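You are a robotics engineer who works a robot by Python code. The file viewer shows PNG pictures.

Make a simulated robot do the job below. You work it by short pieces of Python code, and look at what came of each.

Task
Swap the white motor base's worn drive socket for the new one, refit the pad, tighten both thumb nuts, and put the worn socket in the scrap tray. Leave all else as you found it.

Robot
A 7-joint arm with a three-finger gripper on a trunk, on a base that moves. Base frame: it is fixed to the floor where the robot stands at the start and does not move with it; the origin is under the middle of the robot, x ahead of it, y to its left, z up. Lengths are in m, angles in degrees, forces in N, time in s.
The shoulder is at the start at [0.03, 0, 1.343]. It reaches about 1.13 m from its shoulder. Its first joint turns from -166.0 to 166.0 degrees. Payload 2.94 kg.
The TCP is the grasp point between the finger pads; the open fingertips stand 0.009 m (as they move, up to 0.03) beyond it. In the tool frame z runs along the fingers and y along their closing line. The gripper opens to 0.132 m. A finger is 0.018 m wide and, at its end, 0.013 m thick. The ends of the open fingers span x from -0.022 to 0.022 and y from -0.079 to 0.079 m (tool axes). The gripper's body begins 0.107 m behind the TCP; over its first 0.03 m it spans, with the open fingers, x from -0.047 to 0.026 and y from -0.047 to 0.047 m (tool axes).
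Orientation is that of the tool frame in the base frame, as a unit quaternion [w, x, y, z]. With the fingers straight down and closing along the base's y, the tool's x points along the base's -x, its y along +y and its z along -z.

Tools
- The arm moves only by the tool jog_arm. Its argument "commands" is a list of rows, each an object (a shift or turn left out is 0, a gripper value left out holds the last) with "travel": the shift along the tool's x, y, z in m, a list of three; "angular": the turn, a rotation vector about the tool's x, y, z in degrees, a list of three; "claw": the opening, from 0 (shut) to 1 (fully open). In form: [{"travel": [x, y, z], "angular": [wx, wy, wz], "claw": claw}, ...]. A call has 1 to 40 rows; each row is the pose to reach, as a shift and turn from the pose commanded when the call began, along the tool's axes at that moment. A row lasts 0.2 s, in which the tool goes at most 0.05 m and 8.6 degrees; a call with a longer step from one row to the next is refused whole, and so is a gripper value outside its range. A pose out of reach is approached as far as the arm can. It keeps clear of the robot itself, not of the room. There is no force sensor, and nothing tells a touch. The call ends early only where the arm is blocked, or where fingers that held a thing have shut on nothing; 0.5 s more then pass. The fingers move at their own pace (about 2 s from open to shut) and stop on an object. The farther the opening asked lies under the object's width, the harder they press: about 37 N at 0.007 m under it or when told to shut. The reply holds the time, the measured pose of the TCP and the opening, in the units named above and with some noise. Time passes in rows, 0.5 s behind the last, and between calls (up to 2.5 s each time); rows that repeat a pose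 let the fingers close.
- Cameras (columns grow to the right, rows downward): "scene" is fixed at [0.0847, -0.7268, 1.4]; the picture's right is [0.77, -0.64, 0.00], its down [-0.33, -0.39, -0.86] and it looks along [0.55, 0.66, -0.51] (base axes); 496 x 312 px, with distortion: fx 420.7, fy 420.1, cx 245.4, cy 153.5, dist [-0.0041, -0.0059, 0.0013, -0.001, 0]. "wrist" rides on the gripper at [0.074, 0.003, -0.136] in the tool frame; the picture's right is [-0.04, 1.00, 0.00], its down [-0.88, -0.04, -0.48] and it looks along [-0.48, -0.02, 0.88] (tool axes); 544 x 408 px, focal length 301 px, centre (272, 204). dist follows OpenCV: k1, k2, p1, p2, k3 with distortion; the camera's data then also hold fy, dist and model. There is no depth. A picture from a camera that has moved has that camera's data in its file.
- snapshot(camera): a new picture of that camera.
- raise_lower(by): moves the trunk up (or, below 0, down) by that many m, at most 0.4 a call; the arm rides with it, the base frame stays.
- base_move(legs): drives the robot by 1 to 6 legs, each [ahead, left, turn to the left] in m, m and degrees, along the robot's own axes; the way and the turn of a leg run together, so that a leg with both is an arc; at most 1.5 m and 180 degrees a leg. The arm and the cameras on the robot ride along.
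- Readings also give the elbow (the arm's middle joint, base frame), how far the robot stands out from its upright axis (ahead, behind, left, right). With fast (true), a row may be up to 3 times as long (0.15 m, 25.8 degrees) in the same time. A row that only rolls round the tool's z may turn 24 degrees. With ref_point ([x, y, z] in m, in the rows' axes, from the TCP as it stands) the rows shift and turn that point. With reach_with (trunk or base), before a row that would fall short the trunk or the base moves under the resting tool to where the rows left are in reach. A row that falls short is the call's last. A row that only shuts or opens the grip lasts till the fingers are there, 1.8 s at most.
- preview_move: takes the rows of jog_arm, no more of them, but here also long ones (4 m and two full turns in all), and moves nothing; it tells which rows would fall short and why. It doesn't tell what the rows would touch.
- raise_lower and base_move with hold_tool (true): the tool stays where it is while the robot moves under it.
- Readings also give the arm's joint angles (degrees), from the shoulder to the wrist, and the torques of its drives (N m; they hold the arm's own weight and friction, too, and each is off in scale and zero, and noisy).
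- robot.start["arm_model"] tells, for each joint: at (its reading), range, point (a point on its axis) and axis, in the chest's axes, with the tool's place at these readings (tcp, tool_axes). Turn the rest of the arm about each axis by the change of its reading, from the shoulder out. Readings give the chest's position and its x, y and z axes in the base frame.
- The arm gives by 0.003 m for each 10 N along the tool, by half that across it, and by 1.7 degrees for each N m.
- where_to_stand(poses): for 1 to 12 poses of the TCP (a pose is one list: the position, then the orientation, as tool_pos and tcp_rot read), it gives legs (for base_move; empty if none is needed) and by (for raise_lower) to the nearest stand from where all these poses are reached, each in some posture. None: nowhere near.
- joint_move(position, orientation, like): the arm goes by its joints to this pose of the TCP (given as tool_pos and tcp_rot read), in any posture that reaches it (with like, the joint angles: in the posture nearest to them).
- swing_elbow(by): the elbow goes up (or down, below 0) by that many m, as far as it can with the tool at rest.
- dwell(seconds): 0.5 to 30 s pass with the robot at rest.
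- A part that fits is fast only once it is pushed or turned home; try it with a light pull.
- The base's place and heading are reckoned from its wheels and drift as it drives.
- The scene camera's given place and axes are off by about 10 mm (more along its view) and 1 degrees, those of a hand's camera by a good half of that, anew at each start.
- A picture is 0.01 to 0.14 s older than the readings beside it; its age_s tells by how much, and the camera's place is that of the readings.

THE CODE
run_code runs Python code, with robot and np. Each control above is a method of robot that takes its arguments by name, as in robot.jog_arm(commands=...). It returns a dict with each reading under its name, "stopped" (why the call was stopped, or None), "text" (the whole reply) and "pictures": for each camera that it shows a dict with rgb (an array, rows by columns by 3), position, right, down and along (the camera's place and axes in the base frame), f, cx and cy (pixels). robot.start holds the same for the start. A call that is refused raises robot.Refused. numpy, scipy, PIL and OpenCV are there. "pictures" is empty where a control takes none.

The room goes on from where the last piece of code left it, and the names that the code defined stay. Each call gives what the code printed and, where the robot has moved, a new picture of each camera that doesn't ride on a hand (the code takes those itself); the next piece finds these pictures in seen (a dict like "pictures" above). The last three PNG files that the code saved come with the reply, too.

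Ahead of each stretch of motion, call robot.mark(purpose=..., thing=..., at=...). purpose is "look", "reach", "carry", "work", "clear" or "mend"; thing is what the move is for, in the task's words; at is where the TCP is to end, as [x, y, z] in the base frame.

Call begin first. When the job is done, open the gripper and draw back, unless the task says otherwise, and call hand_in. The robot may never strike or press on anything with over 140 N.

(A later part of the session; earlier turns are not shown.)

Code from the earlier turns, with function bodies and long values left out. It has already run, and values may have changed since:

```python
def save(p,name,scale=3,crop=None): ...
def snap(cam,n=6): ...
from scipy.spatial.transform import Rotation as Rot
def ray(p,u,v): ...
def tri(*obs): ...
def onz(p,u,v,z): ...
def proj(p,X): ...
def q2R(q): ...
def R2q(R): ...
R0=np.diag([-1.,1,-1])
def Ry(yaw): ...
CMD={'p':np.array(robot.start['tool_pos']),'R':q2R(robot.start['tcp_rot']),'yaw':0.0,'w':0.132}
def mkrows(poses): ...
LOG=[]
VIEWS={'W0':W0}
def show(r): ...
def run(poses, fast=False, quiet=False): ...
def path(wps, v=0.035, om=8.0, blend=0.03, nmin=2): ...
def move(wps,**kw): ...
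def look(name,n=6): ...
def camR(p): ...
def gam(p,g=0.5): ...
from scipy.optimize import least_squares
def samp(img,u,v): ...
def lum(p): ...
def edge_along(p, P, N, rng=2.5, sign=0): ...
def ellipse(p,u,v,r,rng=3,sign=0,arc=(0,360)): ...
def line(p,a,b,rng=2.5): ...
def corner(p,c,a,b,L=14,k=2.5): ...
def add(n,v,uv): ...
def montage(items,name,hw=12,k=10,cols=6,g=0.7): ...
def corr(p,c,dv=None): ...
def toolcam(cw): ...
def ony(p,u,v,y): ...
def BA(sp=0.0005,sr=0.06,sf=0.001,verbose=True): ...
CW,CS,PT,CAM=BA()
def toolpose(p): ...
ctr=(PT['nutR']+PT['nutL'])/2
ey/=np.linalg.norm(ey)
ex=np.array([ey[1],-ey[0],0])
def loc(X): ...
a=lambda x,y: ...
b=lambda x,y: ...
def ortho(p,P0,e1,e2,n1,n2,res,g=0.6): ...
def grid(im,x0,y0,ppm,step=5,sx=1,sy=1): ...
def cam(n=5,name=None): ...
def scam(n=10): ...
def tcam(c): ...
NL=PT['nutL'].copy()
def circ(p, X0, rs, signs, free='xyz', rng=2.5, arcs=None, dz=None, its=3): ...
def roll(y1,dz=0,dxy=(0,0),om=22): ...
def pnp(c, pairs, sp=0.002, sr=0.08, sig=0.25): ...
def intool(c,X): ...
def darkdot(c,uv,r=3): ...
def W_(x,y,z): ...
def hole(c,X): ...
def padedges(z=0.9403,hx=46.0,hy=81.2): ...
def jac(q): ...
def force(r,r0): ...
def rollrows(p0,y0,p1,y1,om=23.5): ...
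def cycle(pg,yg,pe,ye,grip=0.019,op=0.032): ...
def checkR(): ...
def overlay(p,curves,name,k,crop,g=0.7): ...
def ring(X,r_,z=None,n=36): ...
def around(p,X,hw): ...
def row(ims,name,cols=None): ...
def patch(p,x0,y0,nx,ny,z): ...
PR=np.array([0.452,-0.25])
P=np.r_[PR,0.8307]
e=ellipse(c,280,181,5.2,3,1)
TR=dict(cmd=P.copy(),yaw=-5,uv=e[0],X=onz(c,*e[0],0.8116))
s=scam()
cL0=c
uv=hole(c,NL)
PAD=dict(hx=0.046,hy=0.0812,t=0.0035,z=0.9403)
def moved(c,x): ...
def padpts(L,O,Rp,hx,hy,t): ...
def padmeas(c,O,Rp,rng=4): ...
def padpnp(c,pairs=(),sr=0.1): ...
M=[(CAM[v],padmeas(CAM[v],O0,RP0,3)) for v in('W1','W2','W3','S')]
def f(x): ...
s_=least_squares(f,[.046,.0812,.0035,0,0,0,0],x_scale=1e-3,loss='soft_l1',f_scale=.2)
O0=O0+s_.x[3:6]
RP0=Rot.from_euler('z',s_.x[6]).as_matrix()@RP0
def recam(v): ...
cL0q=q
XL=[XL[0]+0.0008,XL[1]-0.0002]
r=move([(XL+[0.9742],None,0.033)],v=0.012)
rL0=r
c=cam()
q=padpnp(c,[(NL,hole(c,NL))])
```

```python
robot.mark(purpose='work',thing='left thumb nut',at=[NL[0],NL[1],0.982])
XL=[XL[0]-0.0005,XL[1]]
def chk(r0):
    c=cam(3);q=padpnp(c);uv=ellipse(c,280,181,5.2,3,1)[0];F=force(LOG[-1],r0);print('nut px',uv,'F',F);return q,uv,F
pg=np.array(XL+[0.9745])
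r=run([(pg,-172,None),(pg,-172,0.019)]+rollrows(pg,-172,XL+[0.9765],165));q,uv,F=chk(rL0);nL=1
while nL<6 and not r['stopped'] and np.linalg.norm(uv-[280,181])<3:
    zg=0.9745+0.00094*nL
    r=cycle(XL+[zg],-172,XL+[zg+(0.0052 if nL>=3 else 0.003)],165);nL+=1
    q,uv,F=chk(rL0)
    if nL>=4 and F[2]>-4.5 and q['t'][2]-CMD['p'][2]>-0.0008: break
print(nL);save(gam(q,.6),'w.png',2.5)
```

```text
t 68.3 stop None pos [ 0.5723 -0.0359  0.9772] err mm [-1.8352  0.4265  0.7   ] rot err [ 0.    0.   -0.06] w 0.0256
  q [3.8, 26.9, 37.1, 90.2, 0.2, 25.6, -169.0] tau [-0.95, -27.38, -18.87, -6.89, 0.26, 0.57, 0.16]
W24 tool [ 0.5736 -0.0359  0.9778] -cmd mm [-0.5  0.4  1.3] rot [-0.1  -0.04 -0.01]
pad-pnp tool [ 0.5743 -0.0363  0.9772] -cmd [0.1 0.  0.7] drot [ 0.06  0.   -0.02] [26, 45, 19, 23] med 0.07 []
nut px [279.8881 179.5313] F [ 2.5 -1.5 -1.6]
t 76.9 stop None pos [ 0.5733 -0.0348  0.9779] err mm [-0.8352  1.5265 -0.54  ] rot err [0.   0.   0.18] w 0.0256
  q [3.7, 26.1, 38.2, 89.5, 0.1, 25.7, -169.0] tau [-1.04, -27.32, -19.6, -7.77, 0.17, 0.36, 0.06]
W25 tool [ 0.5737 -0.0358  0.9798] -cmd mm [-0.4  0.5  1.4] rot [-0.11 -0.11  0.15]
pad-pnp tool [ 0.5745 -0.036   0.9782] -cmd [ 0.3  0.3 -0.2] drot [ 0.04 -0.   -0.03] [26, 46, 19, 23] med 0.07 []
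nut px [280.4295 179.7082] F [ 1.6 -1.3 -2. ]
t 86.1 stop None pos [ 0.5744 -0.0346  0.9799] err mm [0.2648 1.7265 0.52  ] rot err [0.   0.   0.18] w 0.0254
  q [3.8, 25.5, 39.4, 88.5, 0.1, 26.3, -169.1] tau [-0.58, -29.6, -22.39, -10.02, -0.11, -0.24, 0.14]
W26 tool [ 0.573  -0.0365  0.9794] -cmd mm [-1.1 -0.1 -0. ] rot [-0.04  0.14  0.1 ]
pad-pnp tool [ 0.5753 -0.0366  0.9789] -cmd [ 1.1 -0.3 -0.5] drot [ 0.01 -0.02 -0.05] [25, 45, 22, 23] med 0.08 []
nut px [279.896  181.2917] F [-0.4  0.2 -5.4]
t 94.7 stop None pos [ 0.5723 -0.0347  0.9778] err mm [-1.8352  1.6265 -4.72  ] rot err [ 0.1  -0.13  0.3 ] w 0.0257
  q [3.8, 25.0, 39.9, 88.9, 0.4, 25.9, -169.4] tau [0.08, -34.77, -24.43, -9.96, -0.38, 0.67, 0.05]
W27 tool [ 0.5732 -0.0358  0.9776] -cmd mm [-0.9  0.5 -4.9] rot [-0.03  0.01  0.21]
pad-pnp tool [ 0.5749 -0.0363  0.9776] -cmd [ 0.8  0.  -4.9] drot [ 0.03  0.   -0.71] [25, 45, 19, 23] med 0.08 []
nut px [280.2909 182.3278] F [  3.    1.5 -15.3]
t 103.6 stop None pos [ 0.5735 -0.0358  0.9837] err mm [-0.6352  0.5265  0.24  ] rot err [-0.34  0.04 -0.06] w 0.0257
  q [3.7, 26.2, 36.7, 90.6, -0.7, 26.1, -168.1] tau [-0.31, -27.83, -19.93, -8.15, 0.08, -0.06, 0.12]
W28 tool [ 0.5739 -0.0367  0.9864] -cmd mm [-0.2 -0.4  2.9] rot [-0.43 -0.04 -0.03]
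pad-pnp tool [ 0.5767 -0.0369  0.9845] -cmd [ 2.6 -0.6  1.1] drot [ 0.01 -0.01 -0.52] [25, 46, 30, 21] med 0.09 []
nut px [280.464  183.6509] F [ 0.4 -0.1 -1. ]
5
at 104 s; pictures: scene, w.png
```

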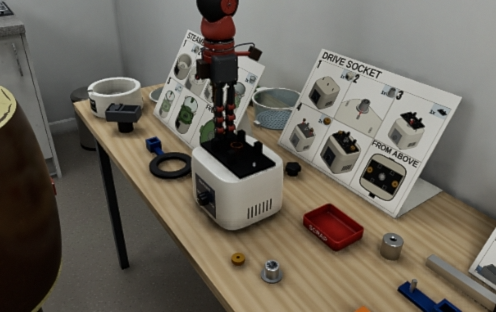

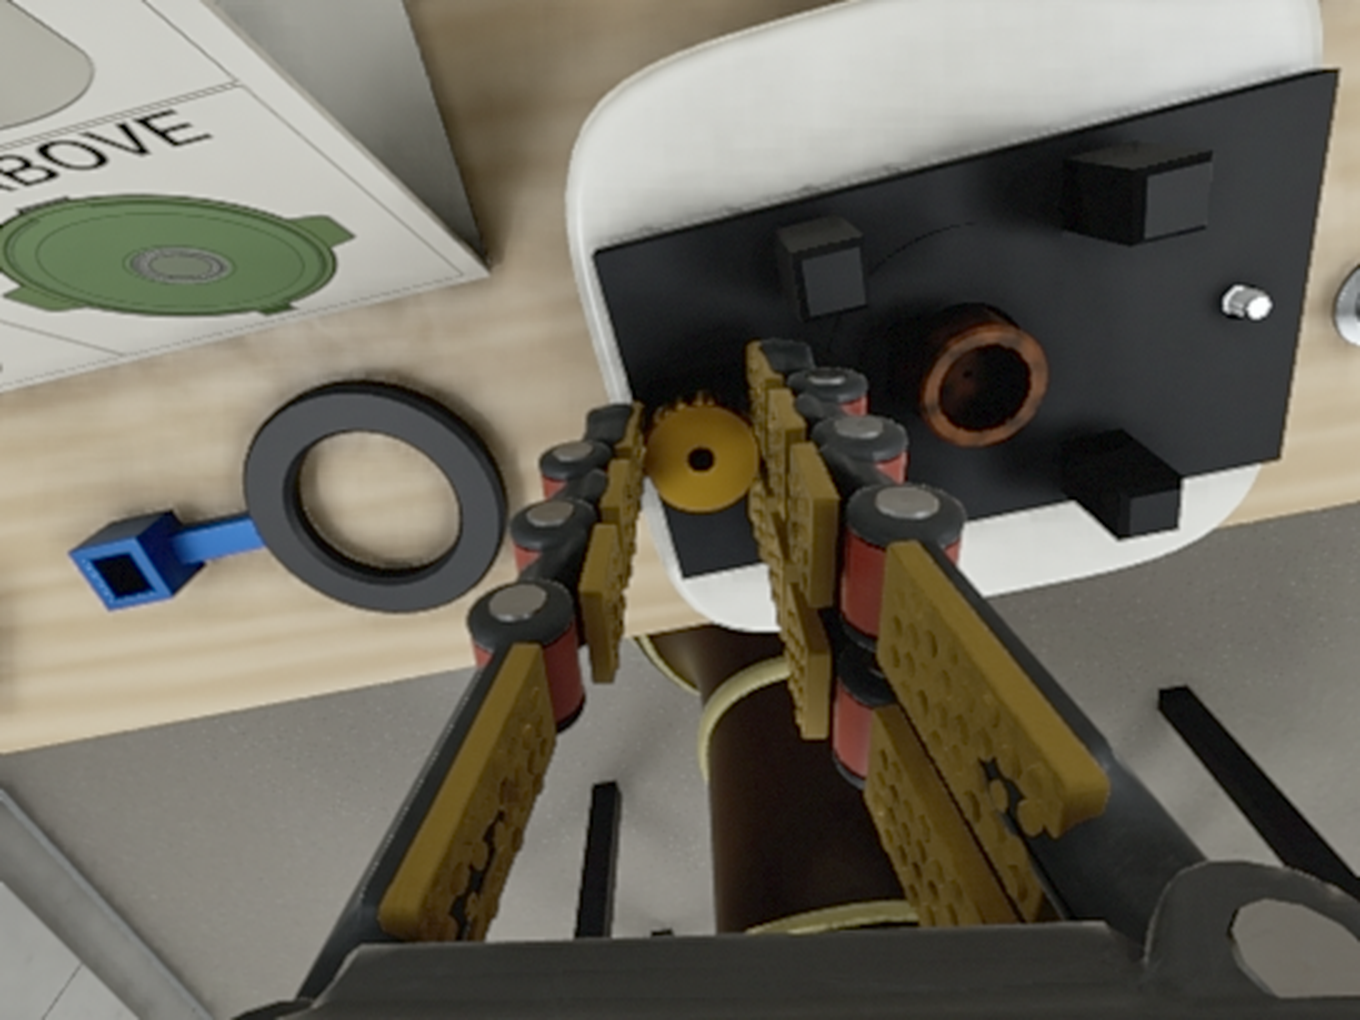

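```python
cL1=q
PL=np.array([0.445,-0.395])
robot.mark(purpose='carry',thing='left thumb nut',at=[PL[0],PL[1],0.833])
r=move([(XL+[1.045],155,None),([PL[0]+0.02,PL[1]+0.05,1.03],60,None),([PL[0],PL[1],0.90],45,None),([PL[0],PL[1],0.838],40,None)],v=0.035,om=11,blend=0.035,fast=True)
rfree=r
r=move([([PL[0],PL[1],0.8290],None,None)],v=0.006)
c=cam();s=scam();print(ellipse(c,280,183,5.2,3,1),force(r,rfree))
save(gam(c,.8),'w.png',2)
row([overlay(p,[padpts(np.array([[-1,-1,0],[1,-1,0],[1,1,0],[-1,1,0],[-1,-1,1]]),O0,RP0,PAD['hx'],PAD['hy'],PAD['t'])],None,7,(185,120,295,240)) for p in (CAM['S'],s)],'s.png')
```

```text
t 107.6 stop None pos [ 0.444  -0.3964  0.8386] err mm [-1.  -1.4  0.6] rot err [-0.18 -0.19  0.13] w 0.0257
  q [43.8, 45.2, 38.5, 76.2, 0.5, 19.7, -84.4] tau [-0.3, -31.26, -19.02, -7.32, -0.01, -0.1, 0.15]
t 108.5 stop None pos [ 0.444  -0.3949  0.8305] err mm [-1.   0.1  1.5] rot err [ 0.08 -0.22  0.13] w 0.0257
  q [43.8, 46.1, 38.5, 75.6, 0.6, 19.4, -84.5] tau [0.28, -29.69, -18.05, -6.57, 0.01, 0.18, 0.11]
W29 tool [ 0.4445 -0.3949  0.8316] -cmd mm [-0.5  0.1  2.6] rot [ 0.08 -0.18  0.18]
(array([280.5388, 183.9588]), (10.1, 11.12), 0.08, 72) [ 1.1 -0.1  1.3]
at 109 s; pictures: scene, w.png, s.png
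```

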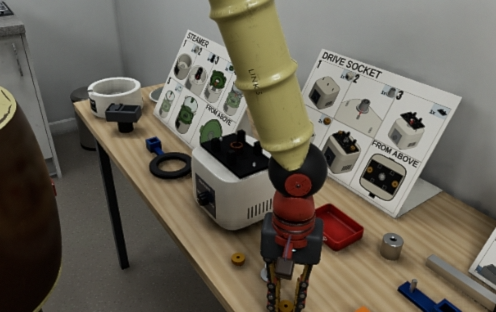

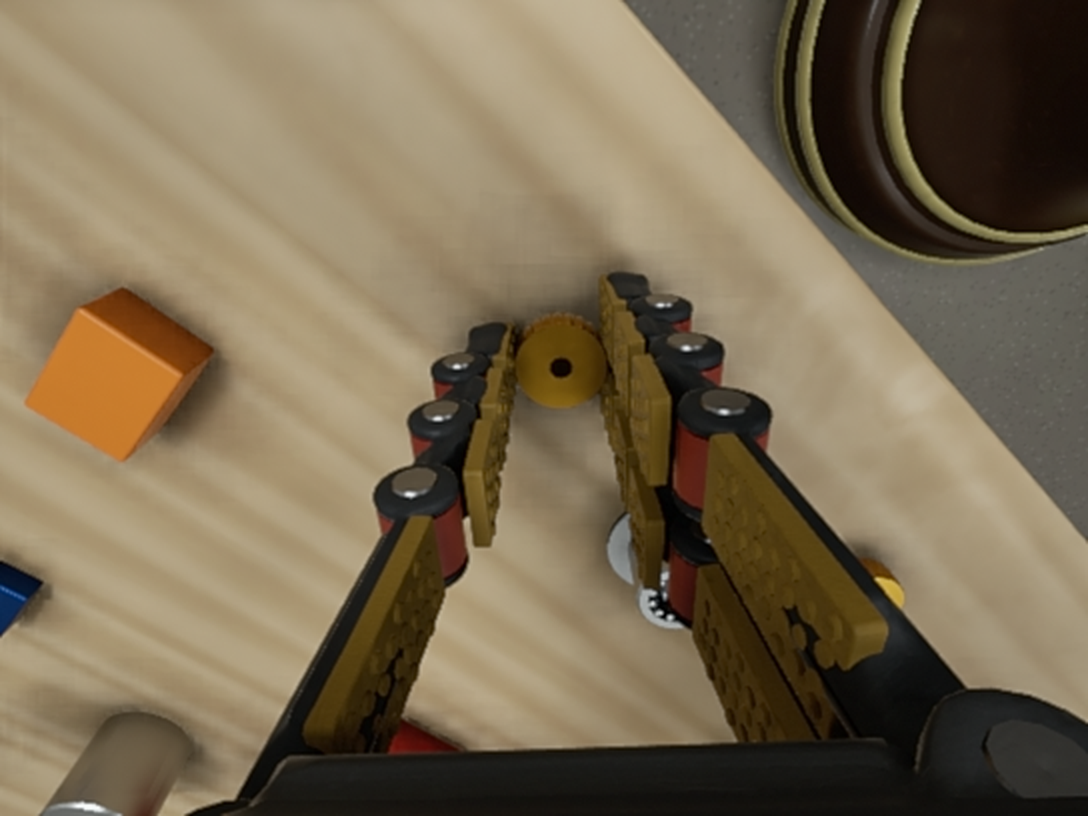

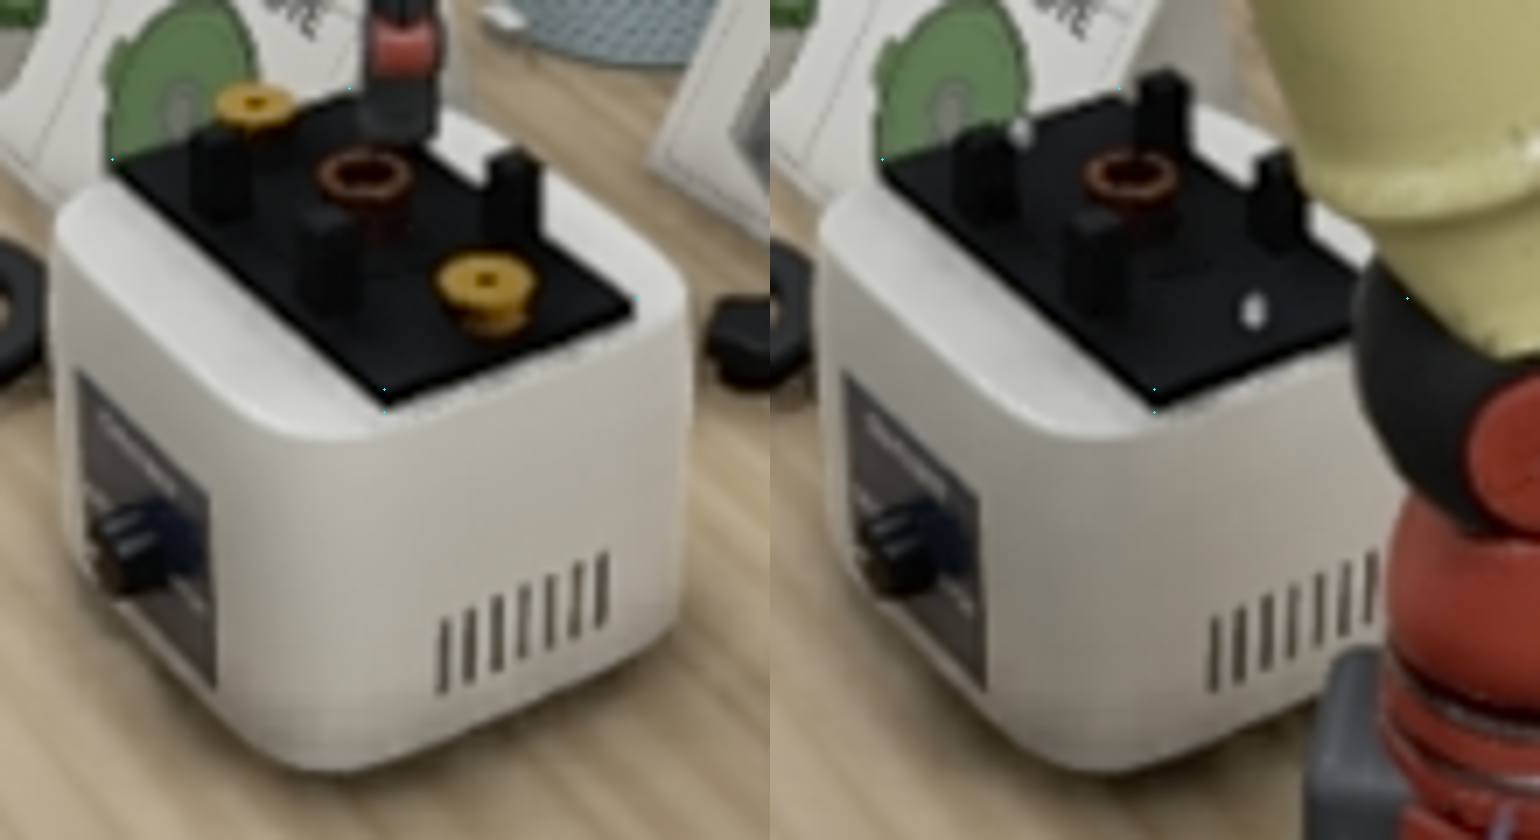

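```python
P=CMD['p'].copy()
robot.mark(purpose='clear',thing='left thumb nut',at=P.tolist())
r=run([(P,40,0.038)])
c=cam();e=ellipse(c,280,183,5.2,3,1);TL=dict(cmd=P.copy(),yaw=40,uv=e[0],X=onz(c,*e[0],0.8116));print(TL)
G=W_(34.3,0,0.974)
robot.mark(purpose='reach',thing='pad',at=G.tolist())
r=move([([PL[0],PL[1],0.89],38,0.042),([PL[0]+.03,PL[1]+.06,1.05],20,0.075),([G[0]-0.002,G[1],1.05],-3,0.094),([G[0]-0.002,G[1],1.012],-5,0.094)],v=0.035,blend=0.04)
c=cam();s=scam();cP0=c;sP0=s
save(gam(c,.6),'w.png',2.5);save(gam(s,.6),'s.png',8,(185,90,305,240))
```

```text
t 110.2 stop None pos [ 0.4446 -0.3945  0.8319] err mm [-0.4  0.5  2.9] rot err [ 0.08 -0.22  0.13] w 0.0373
  q [43.6, 46.1, 38.5, 75.6, 0.4, 19.4, -84.2] tau [-0.66, -30.97, -18.29, -6.74, 0.14, 0.07, 0.04]
W30 tool [ 0.4461 -0.394   0.8307] -cmd mm [1.1 1.  1.7] rot [ 0.02 -0.13  0.13]
{'cmd': array([ 0.445, -0.395,  0.829]), 'yaw': 40, 'uv': array([279.5353, 181.6884]), 'X': array([ 0.446 , -0.3944,  0.8116])}
t 114.7 stop None pos [ 0.6006 -0.1036  1.0133] err mm [-0.2422  2.3116  1.3   ] rot err [ 0.1  -0.23  0.19] w 0.093
  q [10.5, 26.9, 34.6, 86.2, 0.3, 31.8, -6.0] tau [-0.65, -28.64, -20.45, -9.54, 0.14, -0.11, 0.12]
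W31 tool [ 0.6019 -0.1054  1.0133] -cmd mm [1.  0.5 1.3] rot [ 0.03 -0.24  0.21]
at 115 s; pictures: scene, w.png, s.png
```

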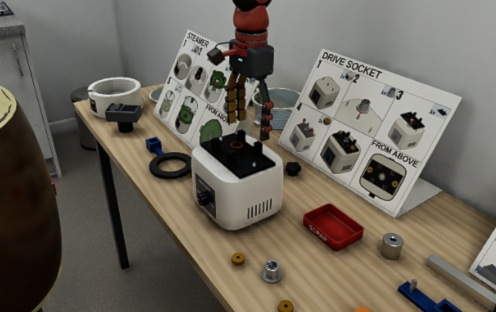

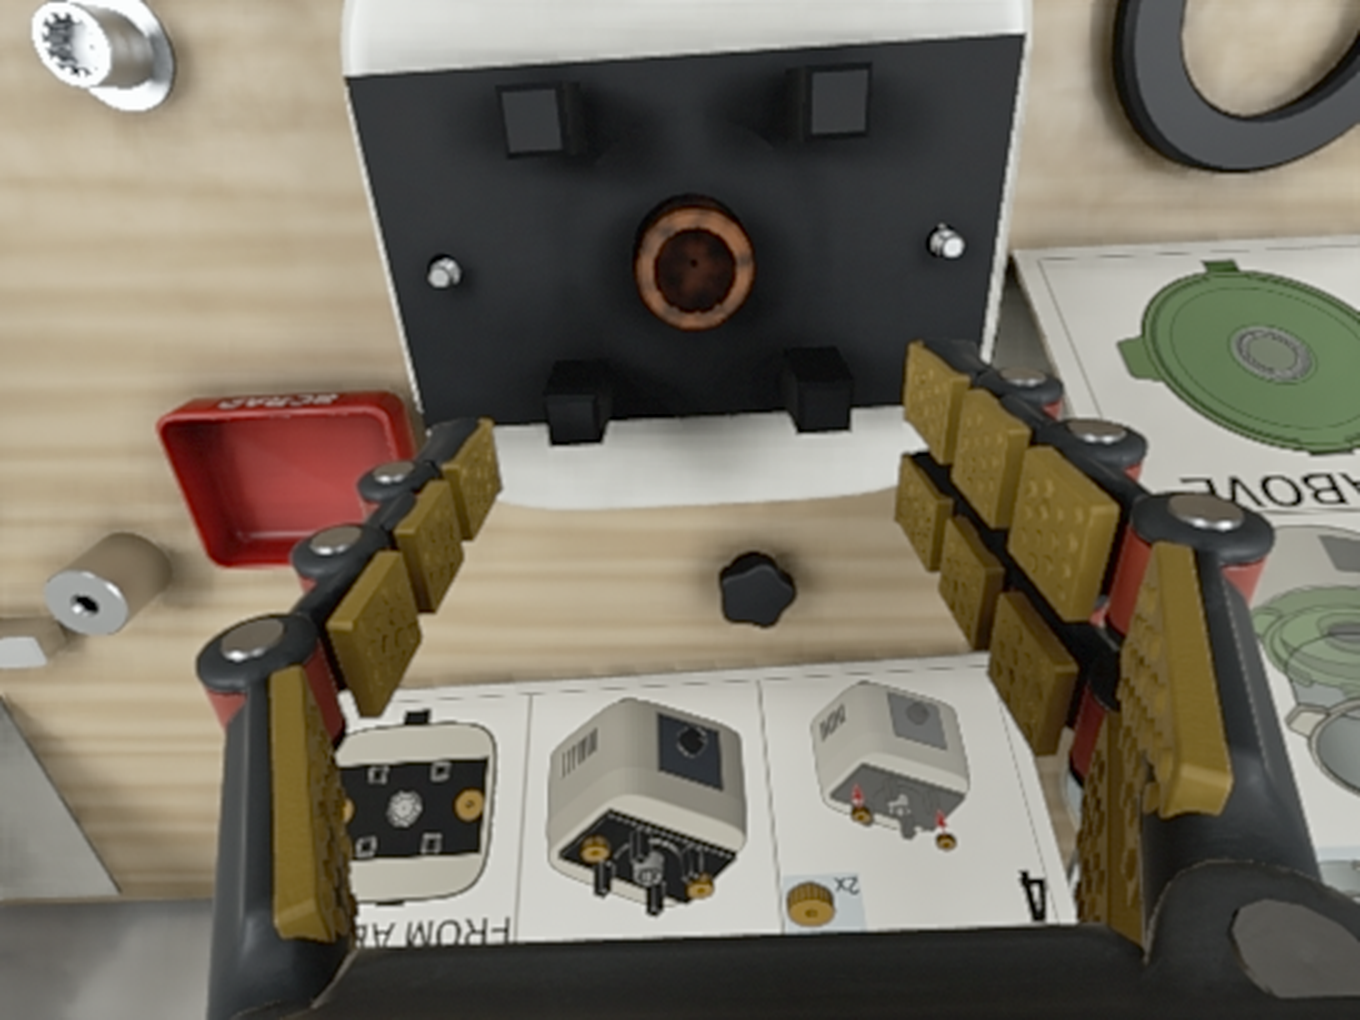

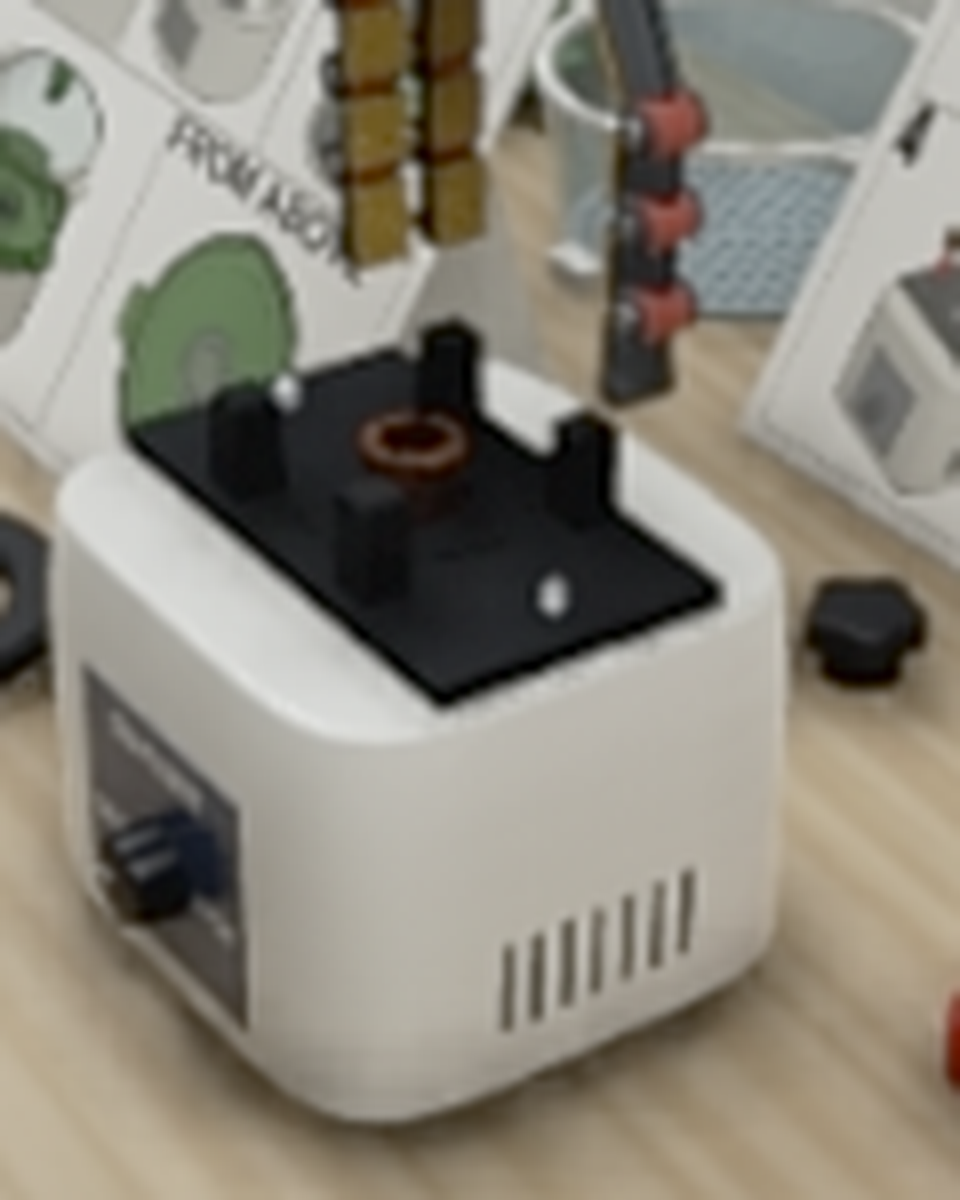

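```python
def padfit(c,O,Rp,sig=(5,5,5,.2,.2,5),rng=6):
    O=np.array(O,float);sg=np.r_[np.array(sig[:3])/1000,np.radians(sig[3:])];x=np.zeros(6)
    mk=lambda x:(O+x[:3],Rot.from_rotvec(x[3:]).as_matrix()@Rp)
    for it in range(3):
        L,Q,N,cnt=padmeas(c,*mk(x),rng if it==0 else 2)
        f=lambda x:np.r_[((proj(c,padpts(L,*mk(x),PAD['hx'],PAD['hy'],PAD['t']))-Q)*N).sum(1)/.4,x/sg]
        s_=least_squares(f,x,x_scale=1e-3,loss='soft_l1');x=s_.x
    O2,R2=mk(x);print('pad',O2,'rpy',Rot.from_matrix(R2).as_euler('xyz',degrees=True).round(2),cnt,np.median(abs(s_.fun[:-6]*.4)).round(2))
    if 'Rt' in c: print('   in tool',intool(c,O2).round(2),Rot.from_matrix(R0@c['Rt'].T@R2).as_euler('xyz',degrees=True).round(2))
    return O2,R2
padfit(CAM['S'],O0,RP0,(5,5,.01,.01,.01,5),3);padfit(s,O0,RP0,(5,5,.01,.01,.01,5),3)
O1,RP1=padfit(c,O0,RP0)
def PW(O,Rp,x,y,z=0): return O+Rp@np.array([x,y,z])/1000
ims=[]
for p,(O,Rp),y in((c,(O1,RP1),-66.35),(c,(O1,RP1),66.35),(cL1,(O0,RP0),-66.35),(cL0q,(O0,RP0),-66.35)):
    X=PW(O,Rp,0,y);ims.append(overlay(p,[ring(X,.003,n=12),ring(X+[0,0,.008],.003,n=12)],None,16,around(p,X+[0,0,.004],18),0.45))
row(ims,'a.png',2)
overlay(c,[ring(O1,.014),ring(O1+[0,0,.018],.014)],'b.png',12,around(c,O1+[0,0,.01],42),0.4)
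```

```text
pad [ 0.5686 -0.1032  0.9406] rpy [ 0.   0.  -5.6] [50, 27, 30, 7] 0.1
pad [ 0.5673 -0.1032  0.9406] rpy [ 0.    0.   -5.06] [50, 30, 30, 12] 0.1
pad [ 0.5679 -0.1022  0.9406] rpy [ 0.05 -0.06 -4.72] [50, 19, 27, 26] 0.1
   in tool [34.4   0.26 72.6 ] [0.   0.18 0.07]
at 115 s; pictures: a.png, b.png
```

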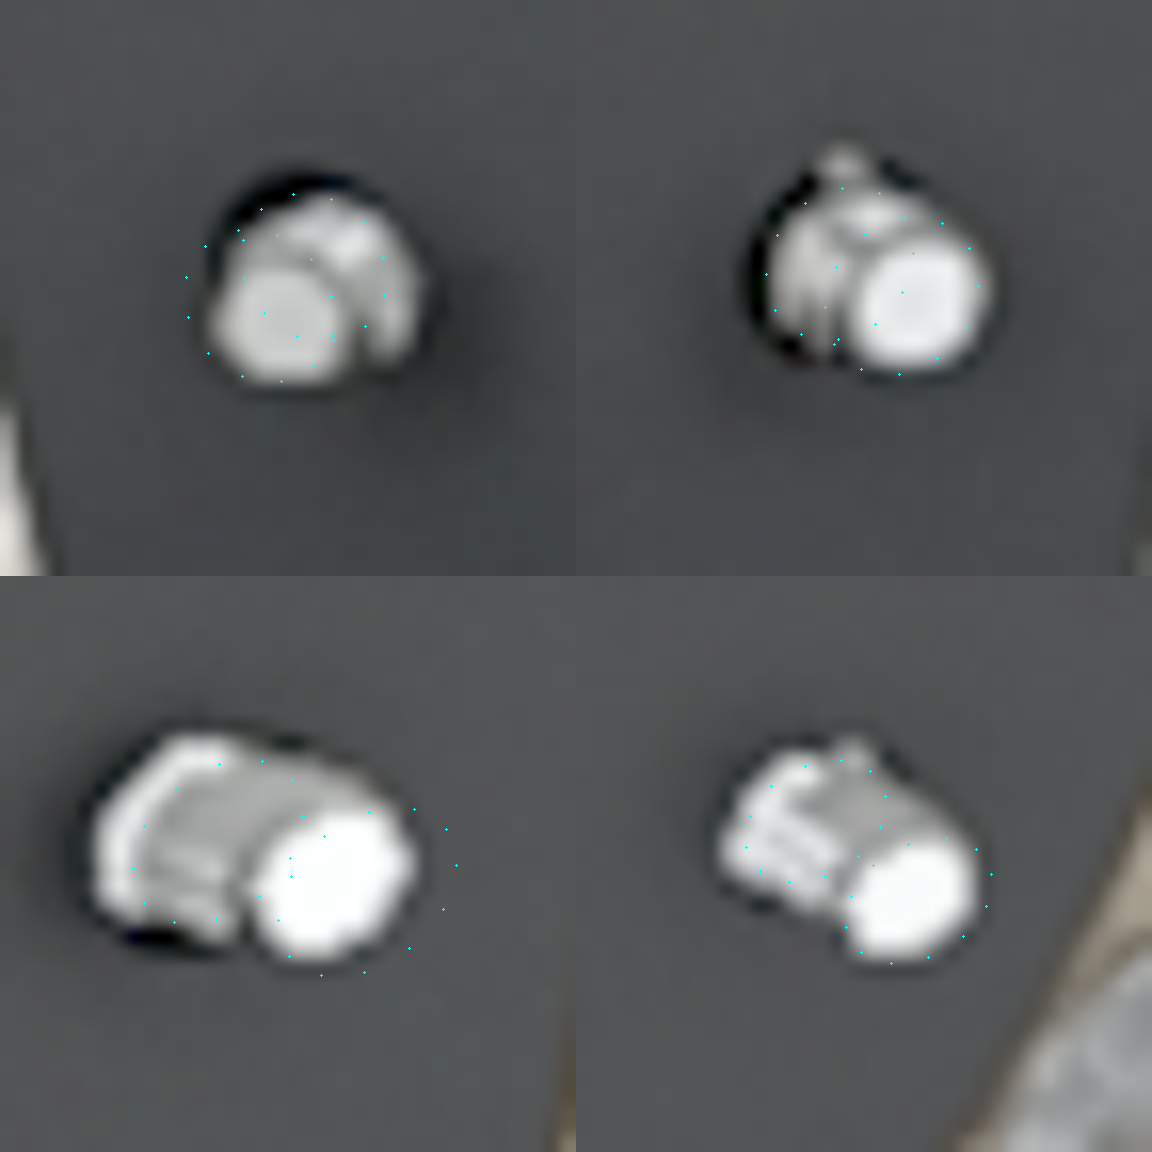

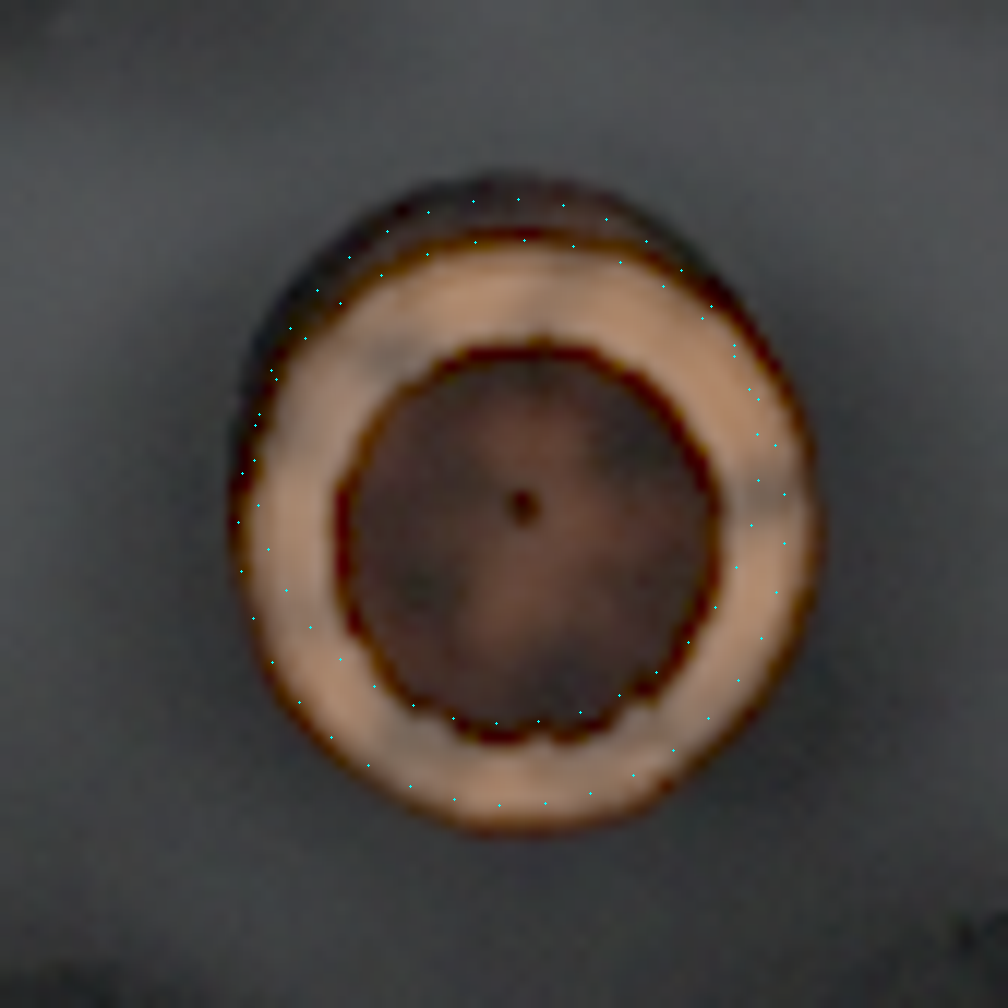

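```python
P=CMD['p']+[-0.0002,0.0002,-0.0400]
r=move([(P,None,0.086)],v=0.015);rP0=r
c=cam();O2,RP2=padfit(c,O1,RP1)
save(gam(c,.5),'w.png',3.5,(90,0,470,300))
```

```text
t 116.1 stop None pos [ 0.6006 -0.1023  0.9732] err mm [-0.0422  3.4116  1.2   ] rot err [0.12 0.11 0.19] w 0.0873
  q [10.3, 30.7, 35.8, 84.3, 0.2, 28.9, -5.7] tau [-0.1, -29.61, -20.09, -8.74, 0.16, -0.1, 0.08]
W32 tool [ 0.6009 -0.1046  0.9737] -cmd mm [0.2 1.1 1.7] rot [ 0.1  -0.04  0.13]
pad [ 0.5672 -0.1034  0.9407] rpy [ 0.01 -0.12 -4.78] [50, 4, 23, 23] 0.1
   in tool [33.7  -1.7  33.01] [-0.1  -0.08  0.1 ]
at 116 s; pictures: scene, w.png
```

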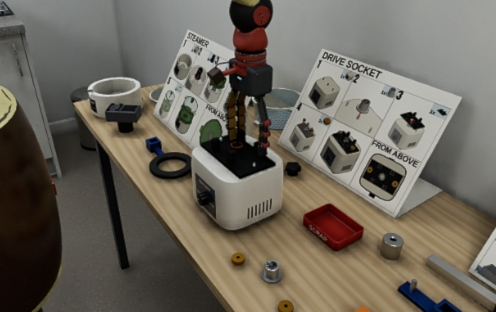

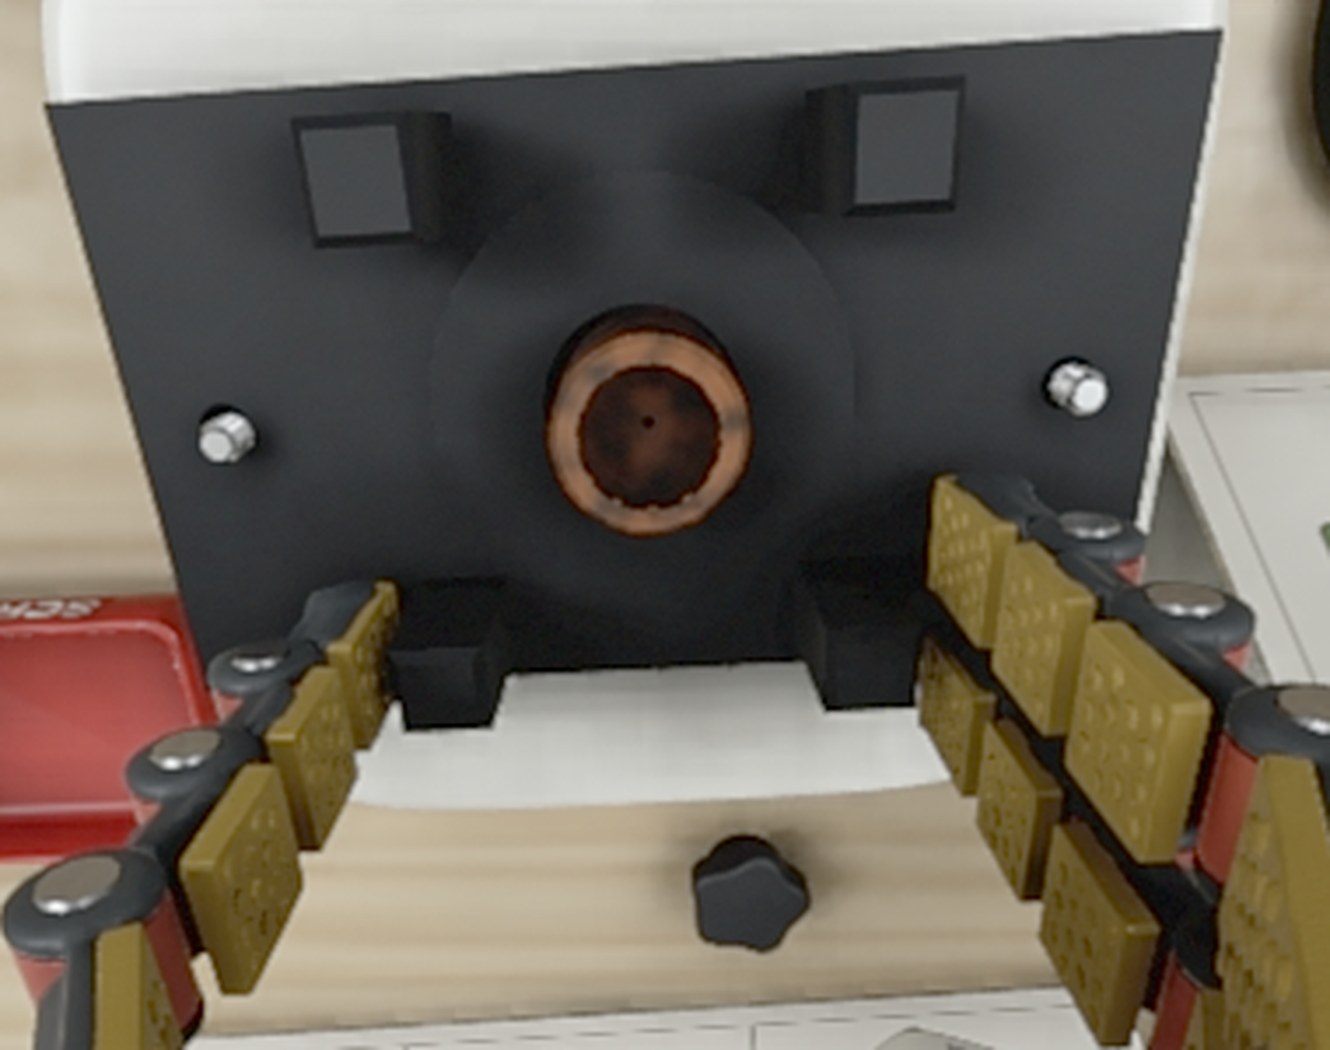

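```python
cP1=c
P=CMD['p']+[0.0004,-0.0015,0]
r=run([(P,-5,None),(P,-5,0.070),(P,-5,0.070)])
c=cam();O3,RP3=padfit(c,O2,RP2);cP2=c;print(force(r,rP0));PG=dict(CMD);rP1=r
save(gam(c,.5),'w.png',3.5,(90,0,470,300))
```

```text
t 117.7 stop None pos [ 0.6008 -0.1043  0.9746] err mm [-0.2422  2.9116  2.6   ] rot err [ 0.11 -0.    0.07] w 0.0782
  q [10.6, 31.4, 34.3, 85.5, 0.5, 28.5, -6.2] tau [1.1, -28.7, -18.71, -7.72, -0.59, 0.04, 0.3]
W33 tool [ 0.6014 -0.1047  0.975 ] -cmd mm [0.3 2.5 3. ] rot [ 0.08 -0.17  0.1 ]
pad [ 0.5677 -0.1021  0.9411] rpy [-0.06 -0.15 -4.85] [50, 5, 23, 26] 0.1
   in tool [33.83 -0.29 33.76] [-0.15  0.01  0.05]
[1.2 3.2 2.1]
at 118 s; pictures: scene, w.png
```

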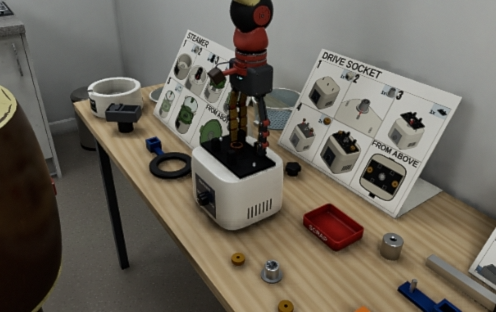

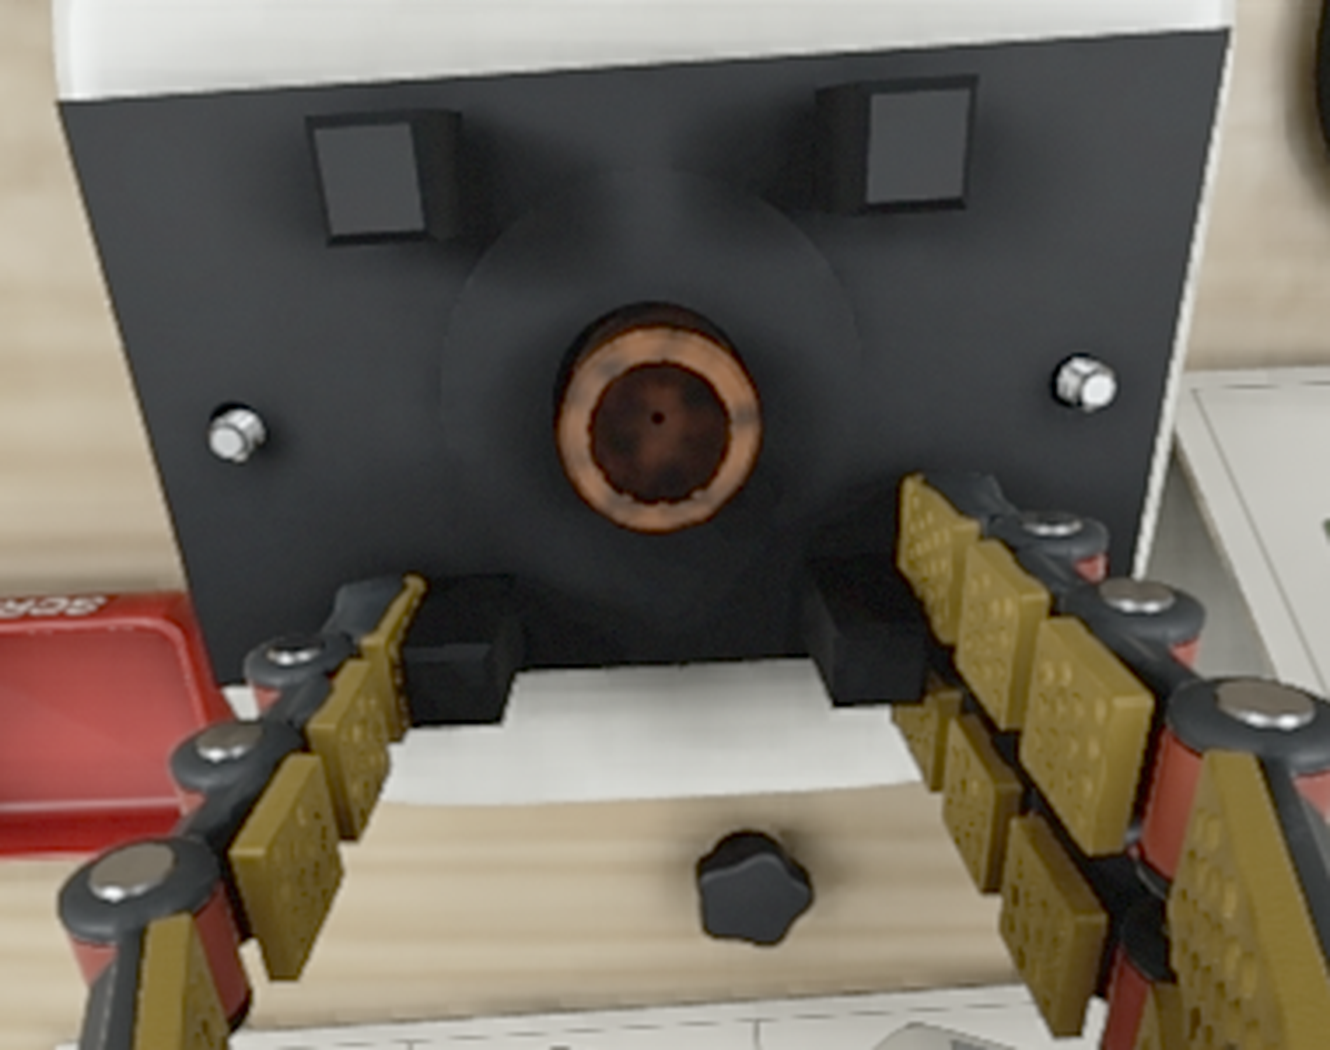

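```python
PP=np.array([0.603,-0.338])
robot.mark(purpose='carry',thing='pad',at=[PP[0],PP[1],0.839])
P=CMD['p']+[0.0002,0.0008,0.009]
r=move([(P,None,None)],v=0.005);F=force(r,rP0);print(F)
c=cam();O4,RP4=padfit(c,O3+[0,0,.007],RP3,(5,5,5,3,3,3))
if F[2]>-9:
    r=move([(P+[0,0,0.028],None,None)],v=0.008);print(force(r,rP0))
    c=cam();O4,RP4=padfit(c,O4+[0,0,.028],RP4,(5,5,5,3,3,3))
cP3=c;s=scam()
save(gam(c,.5),'w.png',3.5,(90,0,470,300));save(gam(s,.6),'s.png',8,(185,90,305,240))
```

```text
t 118.8 stop None pos [ 0.5997 -0.1037  0.9808] err mm [-1.5422  2.7116 -0.2   ] rot err [-0.02 -0.46  0.07] w 0.0782
  q [10.5, 30.5, 34.3, 86.0, 0.2, 28.4, -5.8] tau [2.18, -31.13, -21.59, -9.29, -0.55, 0.06, 0.02]
[ 1.4  4.2 -3.7]
W34 tool [ 0.6011 -0.1047  0.9809] -cmd mm [-0.2  1.7 -0.1] rot [ 0.01 -0.5   0.08]
pad [ 0.5677 -0.1018  0.9468] rpy [-0.44 -0.41 -4.85] [50, 7, 22, 19] 0.09
   in tool [33.82 -0.03 33.8 ] [-0.49  0.09  0.06]
t 120.3 stop None pos [ 0.5999 -0.1066  1.0102] err mm [-1.3422 -0.1884  1.2   ] rot err [-0.02 -0.46  0.07] w 0.0782
  q [10.6, 27.7, 33.3, 87.4, -0.1, 30.8, -5.7] tau [-0.21, -29.18, -21.0, -9.76, 0.03, 0.13, 0.18]
[ 0.4  0.2 -2.4]
W35 tool [ 0.6003 -0.1063  1.0105] -cmd mm [-0.9  0.1  1.5] rot [-0.19 -0.45  0.11]
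pad [ 0.5669 -0.1039  0.9764] rpy [-0.26 -0.37 -4.84] [50, 18, 21, 18] 0.1
   in tool [33.8  -0.31 33.82] [-0.11  0.09  0.04]
at 120 s; pictures: scene, w.png, s.png
```

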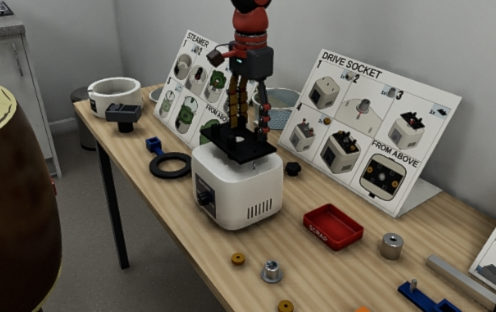

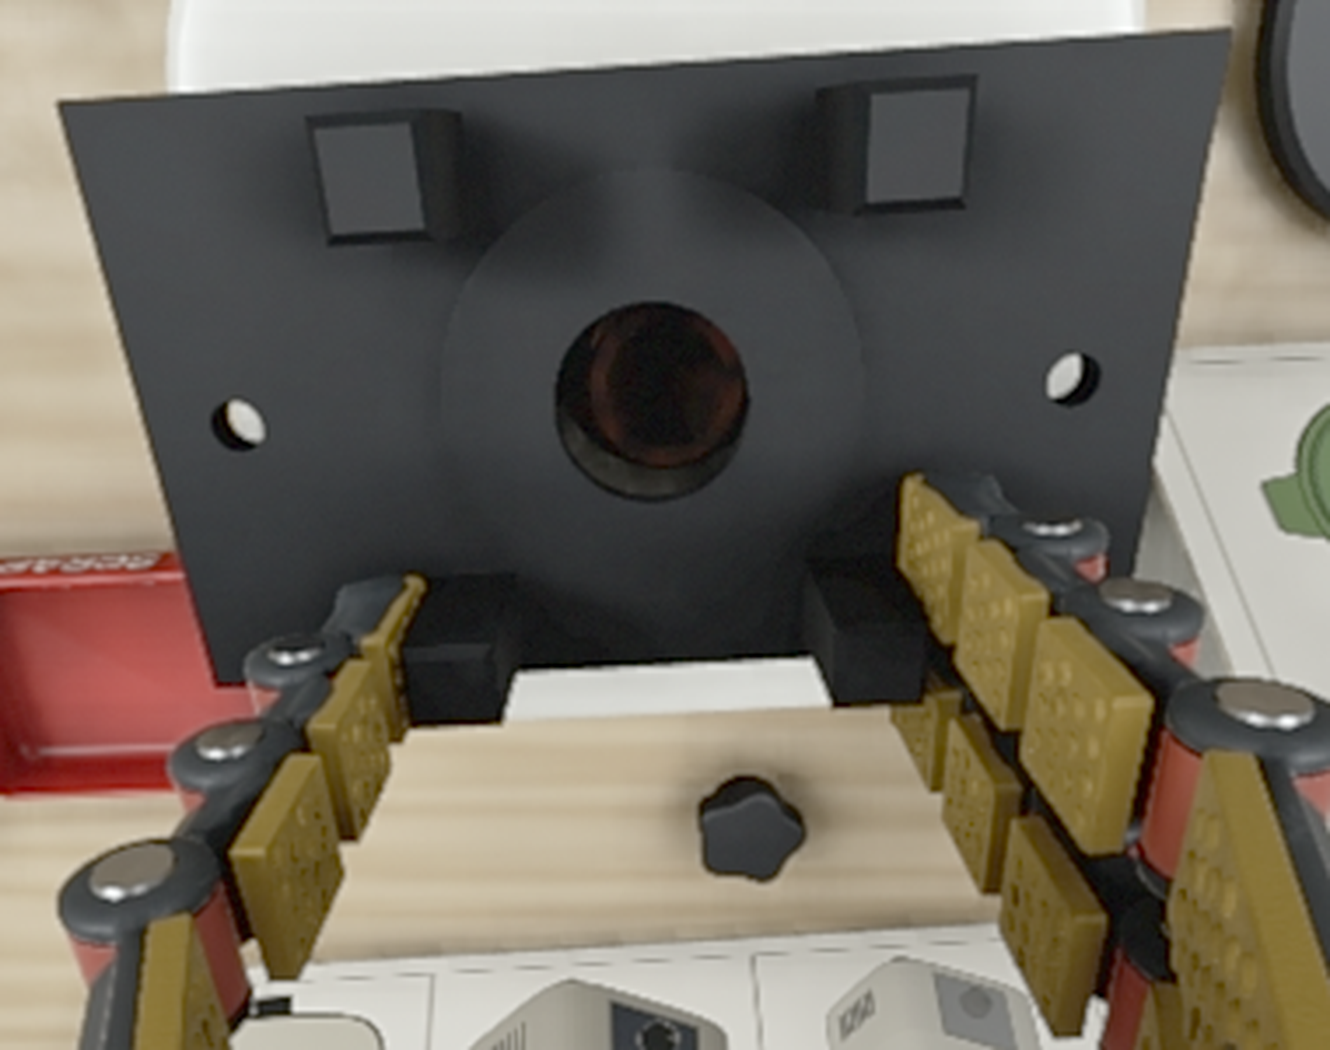

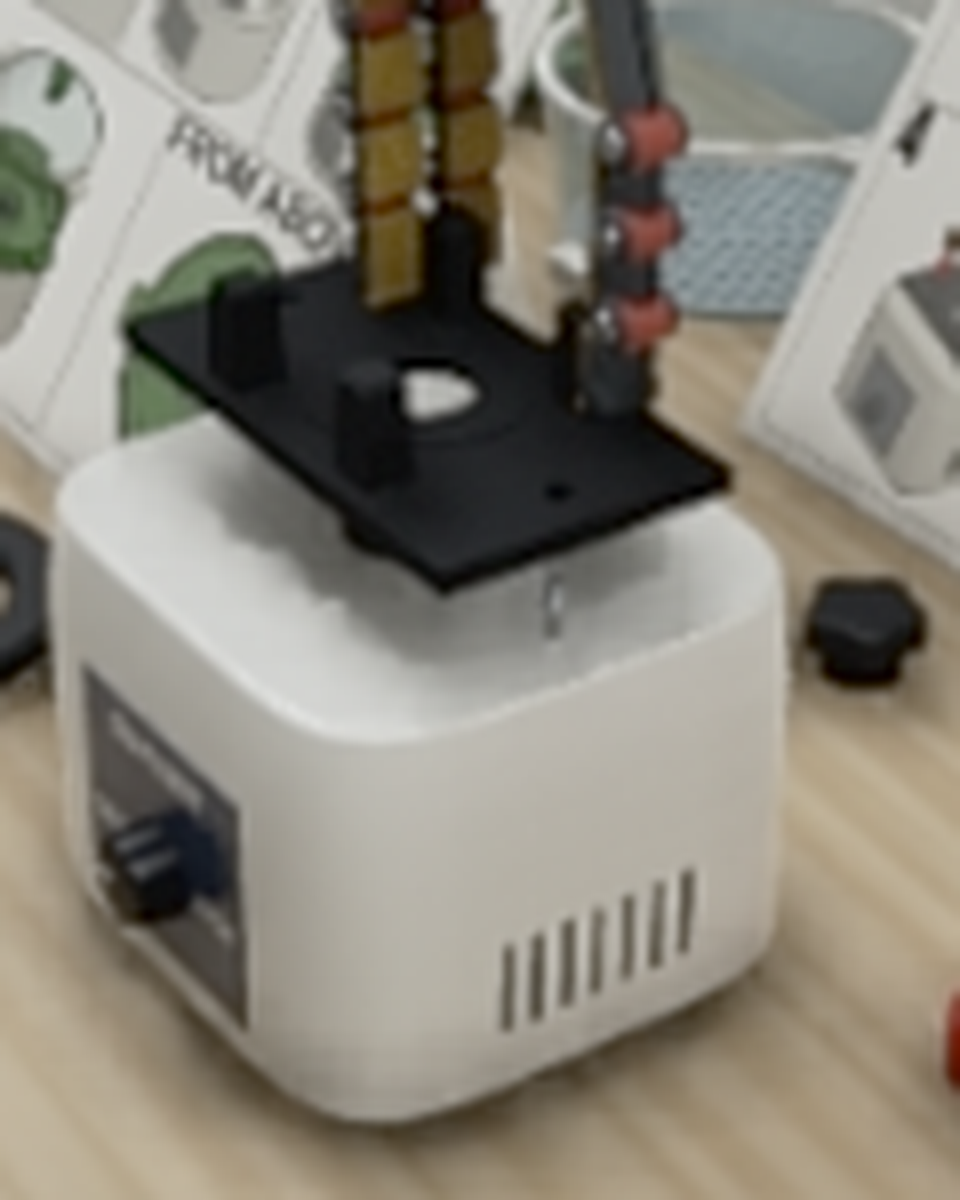

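```python
print('tray rim',tri((CAM['W0'],315.5,262),(CAM['S'],337,242.5)),[onz(CAM['W3'],u/2.5,109/2.5,0.822) for u in(930,1170)])
PP=np.array([0.5985,-0.338])
r=move([([CMD['p'][0],CMD['p'][1]-0.01,1.03],None,None),([PP[0],PP[1],1.03],None,None),([PP[0],PP[1],0.856],None,None)],v=0.03,blend=0.06)
rfree=r
c=cam();s=scam();O5,RP5=padfit(c,c['t']+c['Rt']@np.array([.0338,-.0003,.0338]),c['Rt']@R0,(2,2,2,3,3,3))
save(gam(c,.7),'w.png',2.5);save(gam(s,.6),'s.png',6,(215,140,385,312))
```

```text
tray rim (array([ 0.6204, -0.3606,  0.832 ]), [0.0007934480831161789, 0.0007934480831161579]) [array([ 0.632 , -0.2609,  0.822 ]), array([ 0.6239, -0.3509,  0.822 ])]
t 124.5 stop None pos [ 0.5992 -0.3372  0.8582] err mm [0.7 0.8 2.2] rot err [-0.35 -0.21  0.19] w 0.0782
  q [30.7, 52.9, 30.3, 65.7, -0.2, 30.6, -25.8] tau [-0.67, -36.12, -21.4, -9.59, 0.14, 0.16, 0.06]
W36 tool [ 0.5989 -0.3387  0.8582] -cmd mm [ 0.4 -0.7  2.2] rot [-0.17 -0.08  0.06]
pad [ 0.5653 -0.3359  0.8242] rpy [-0.82 -0.01 -4.86] [50, 1, 30, 2] 0.1
   in tool [33.86 -0.04 33.97] [-0.65  0.08  0.08]
at 124 s; pictures: scene, w.png, s.png
```

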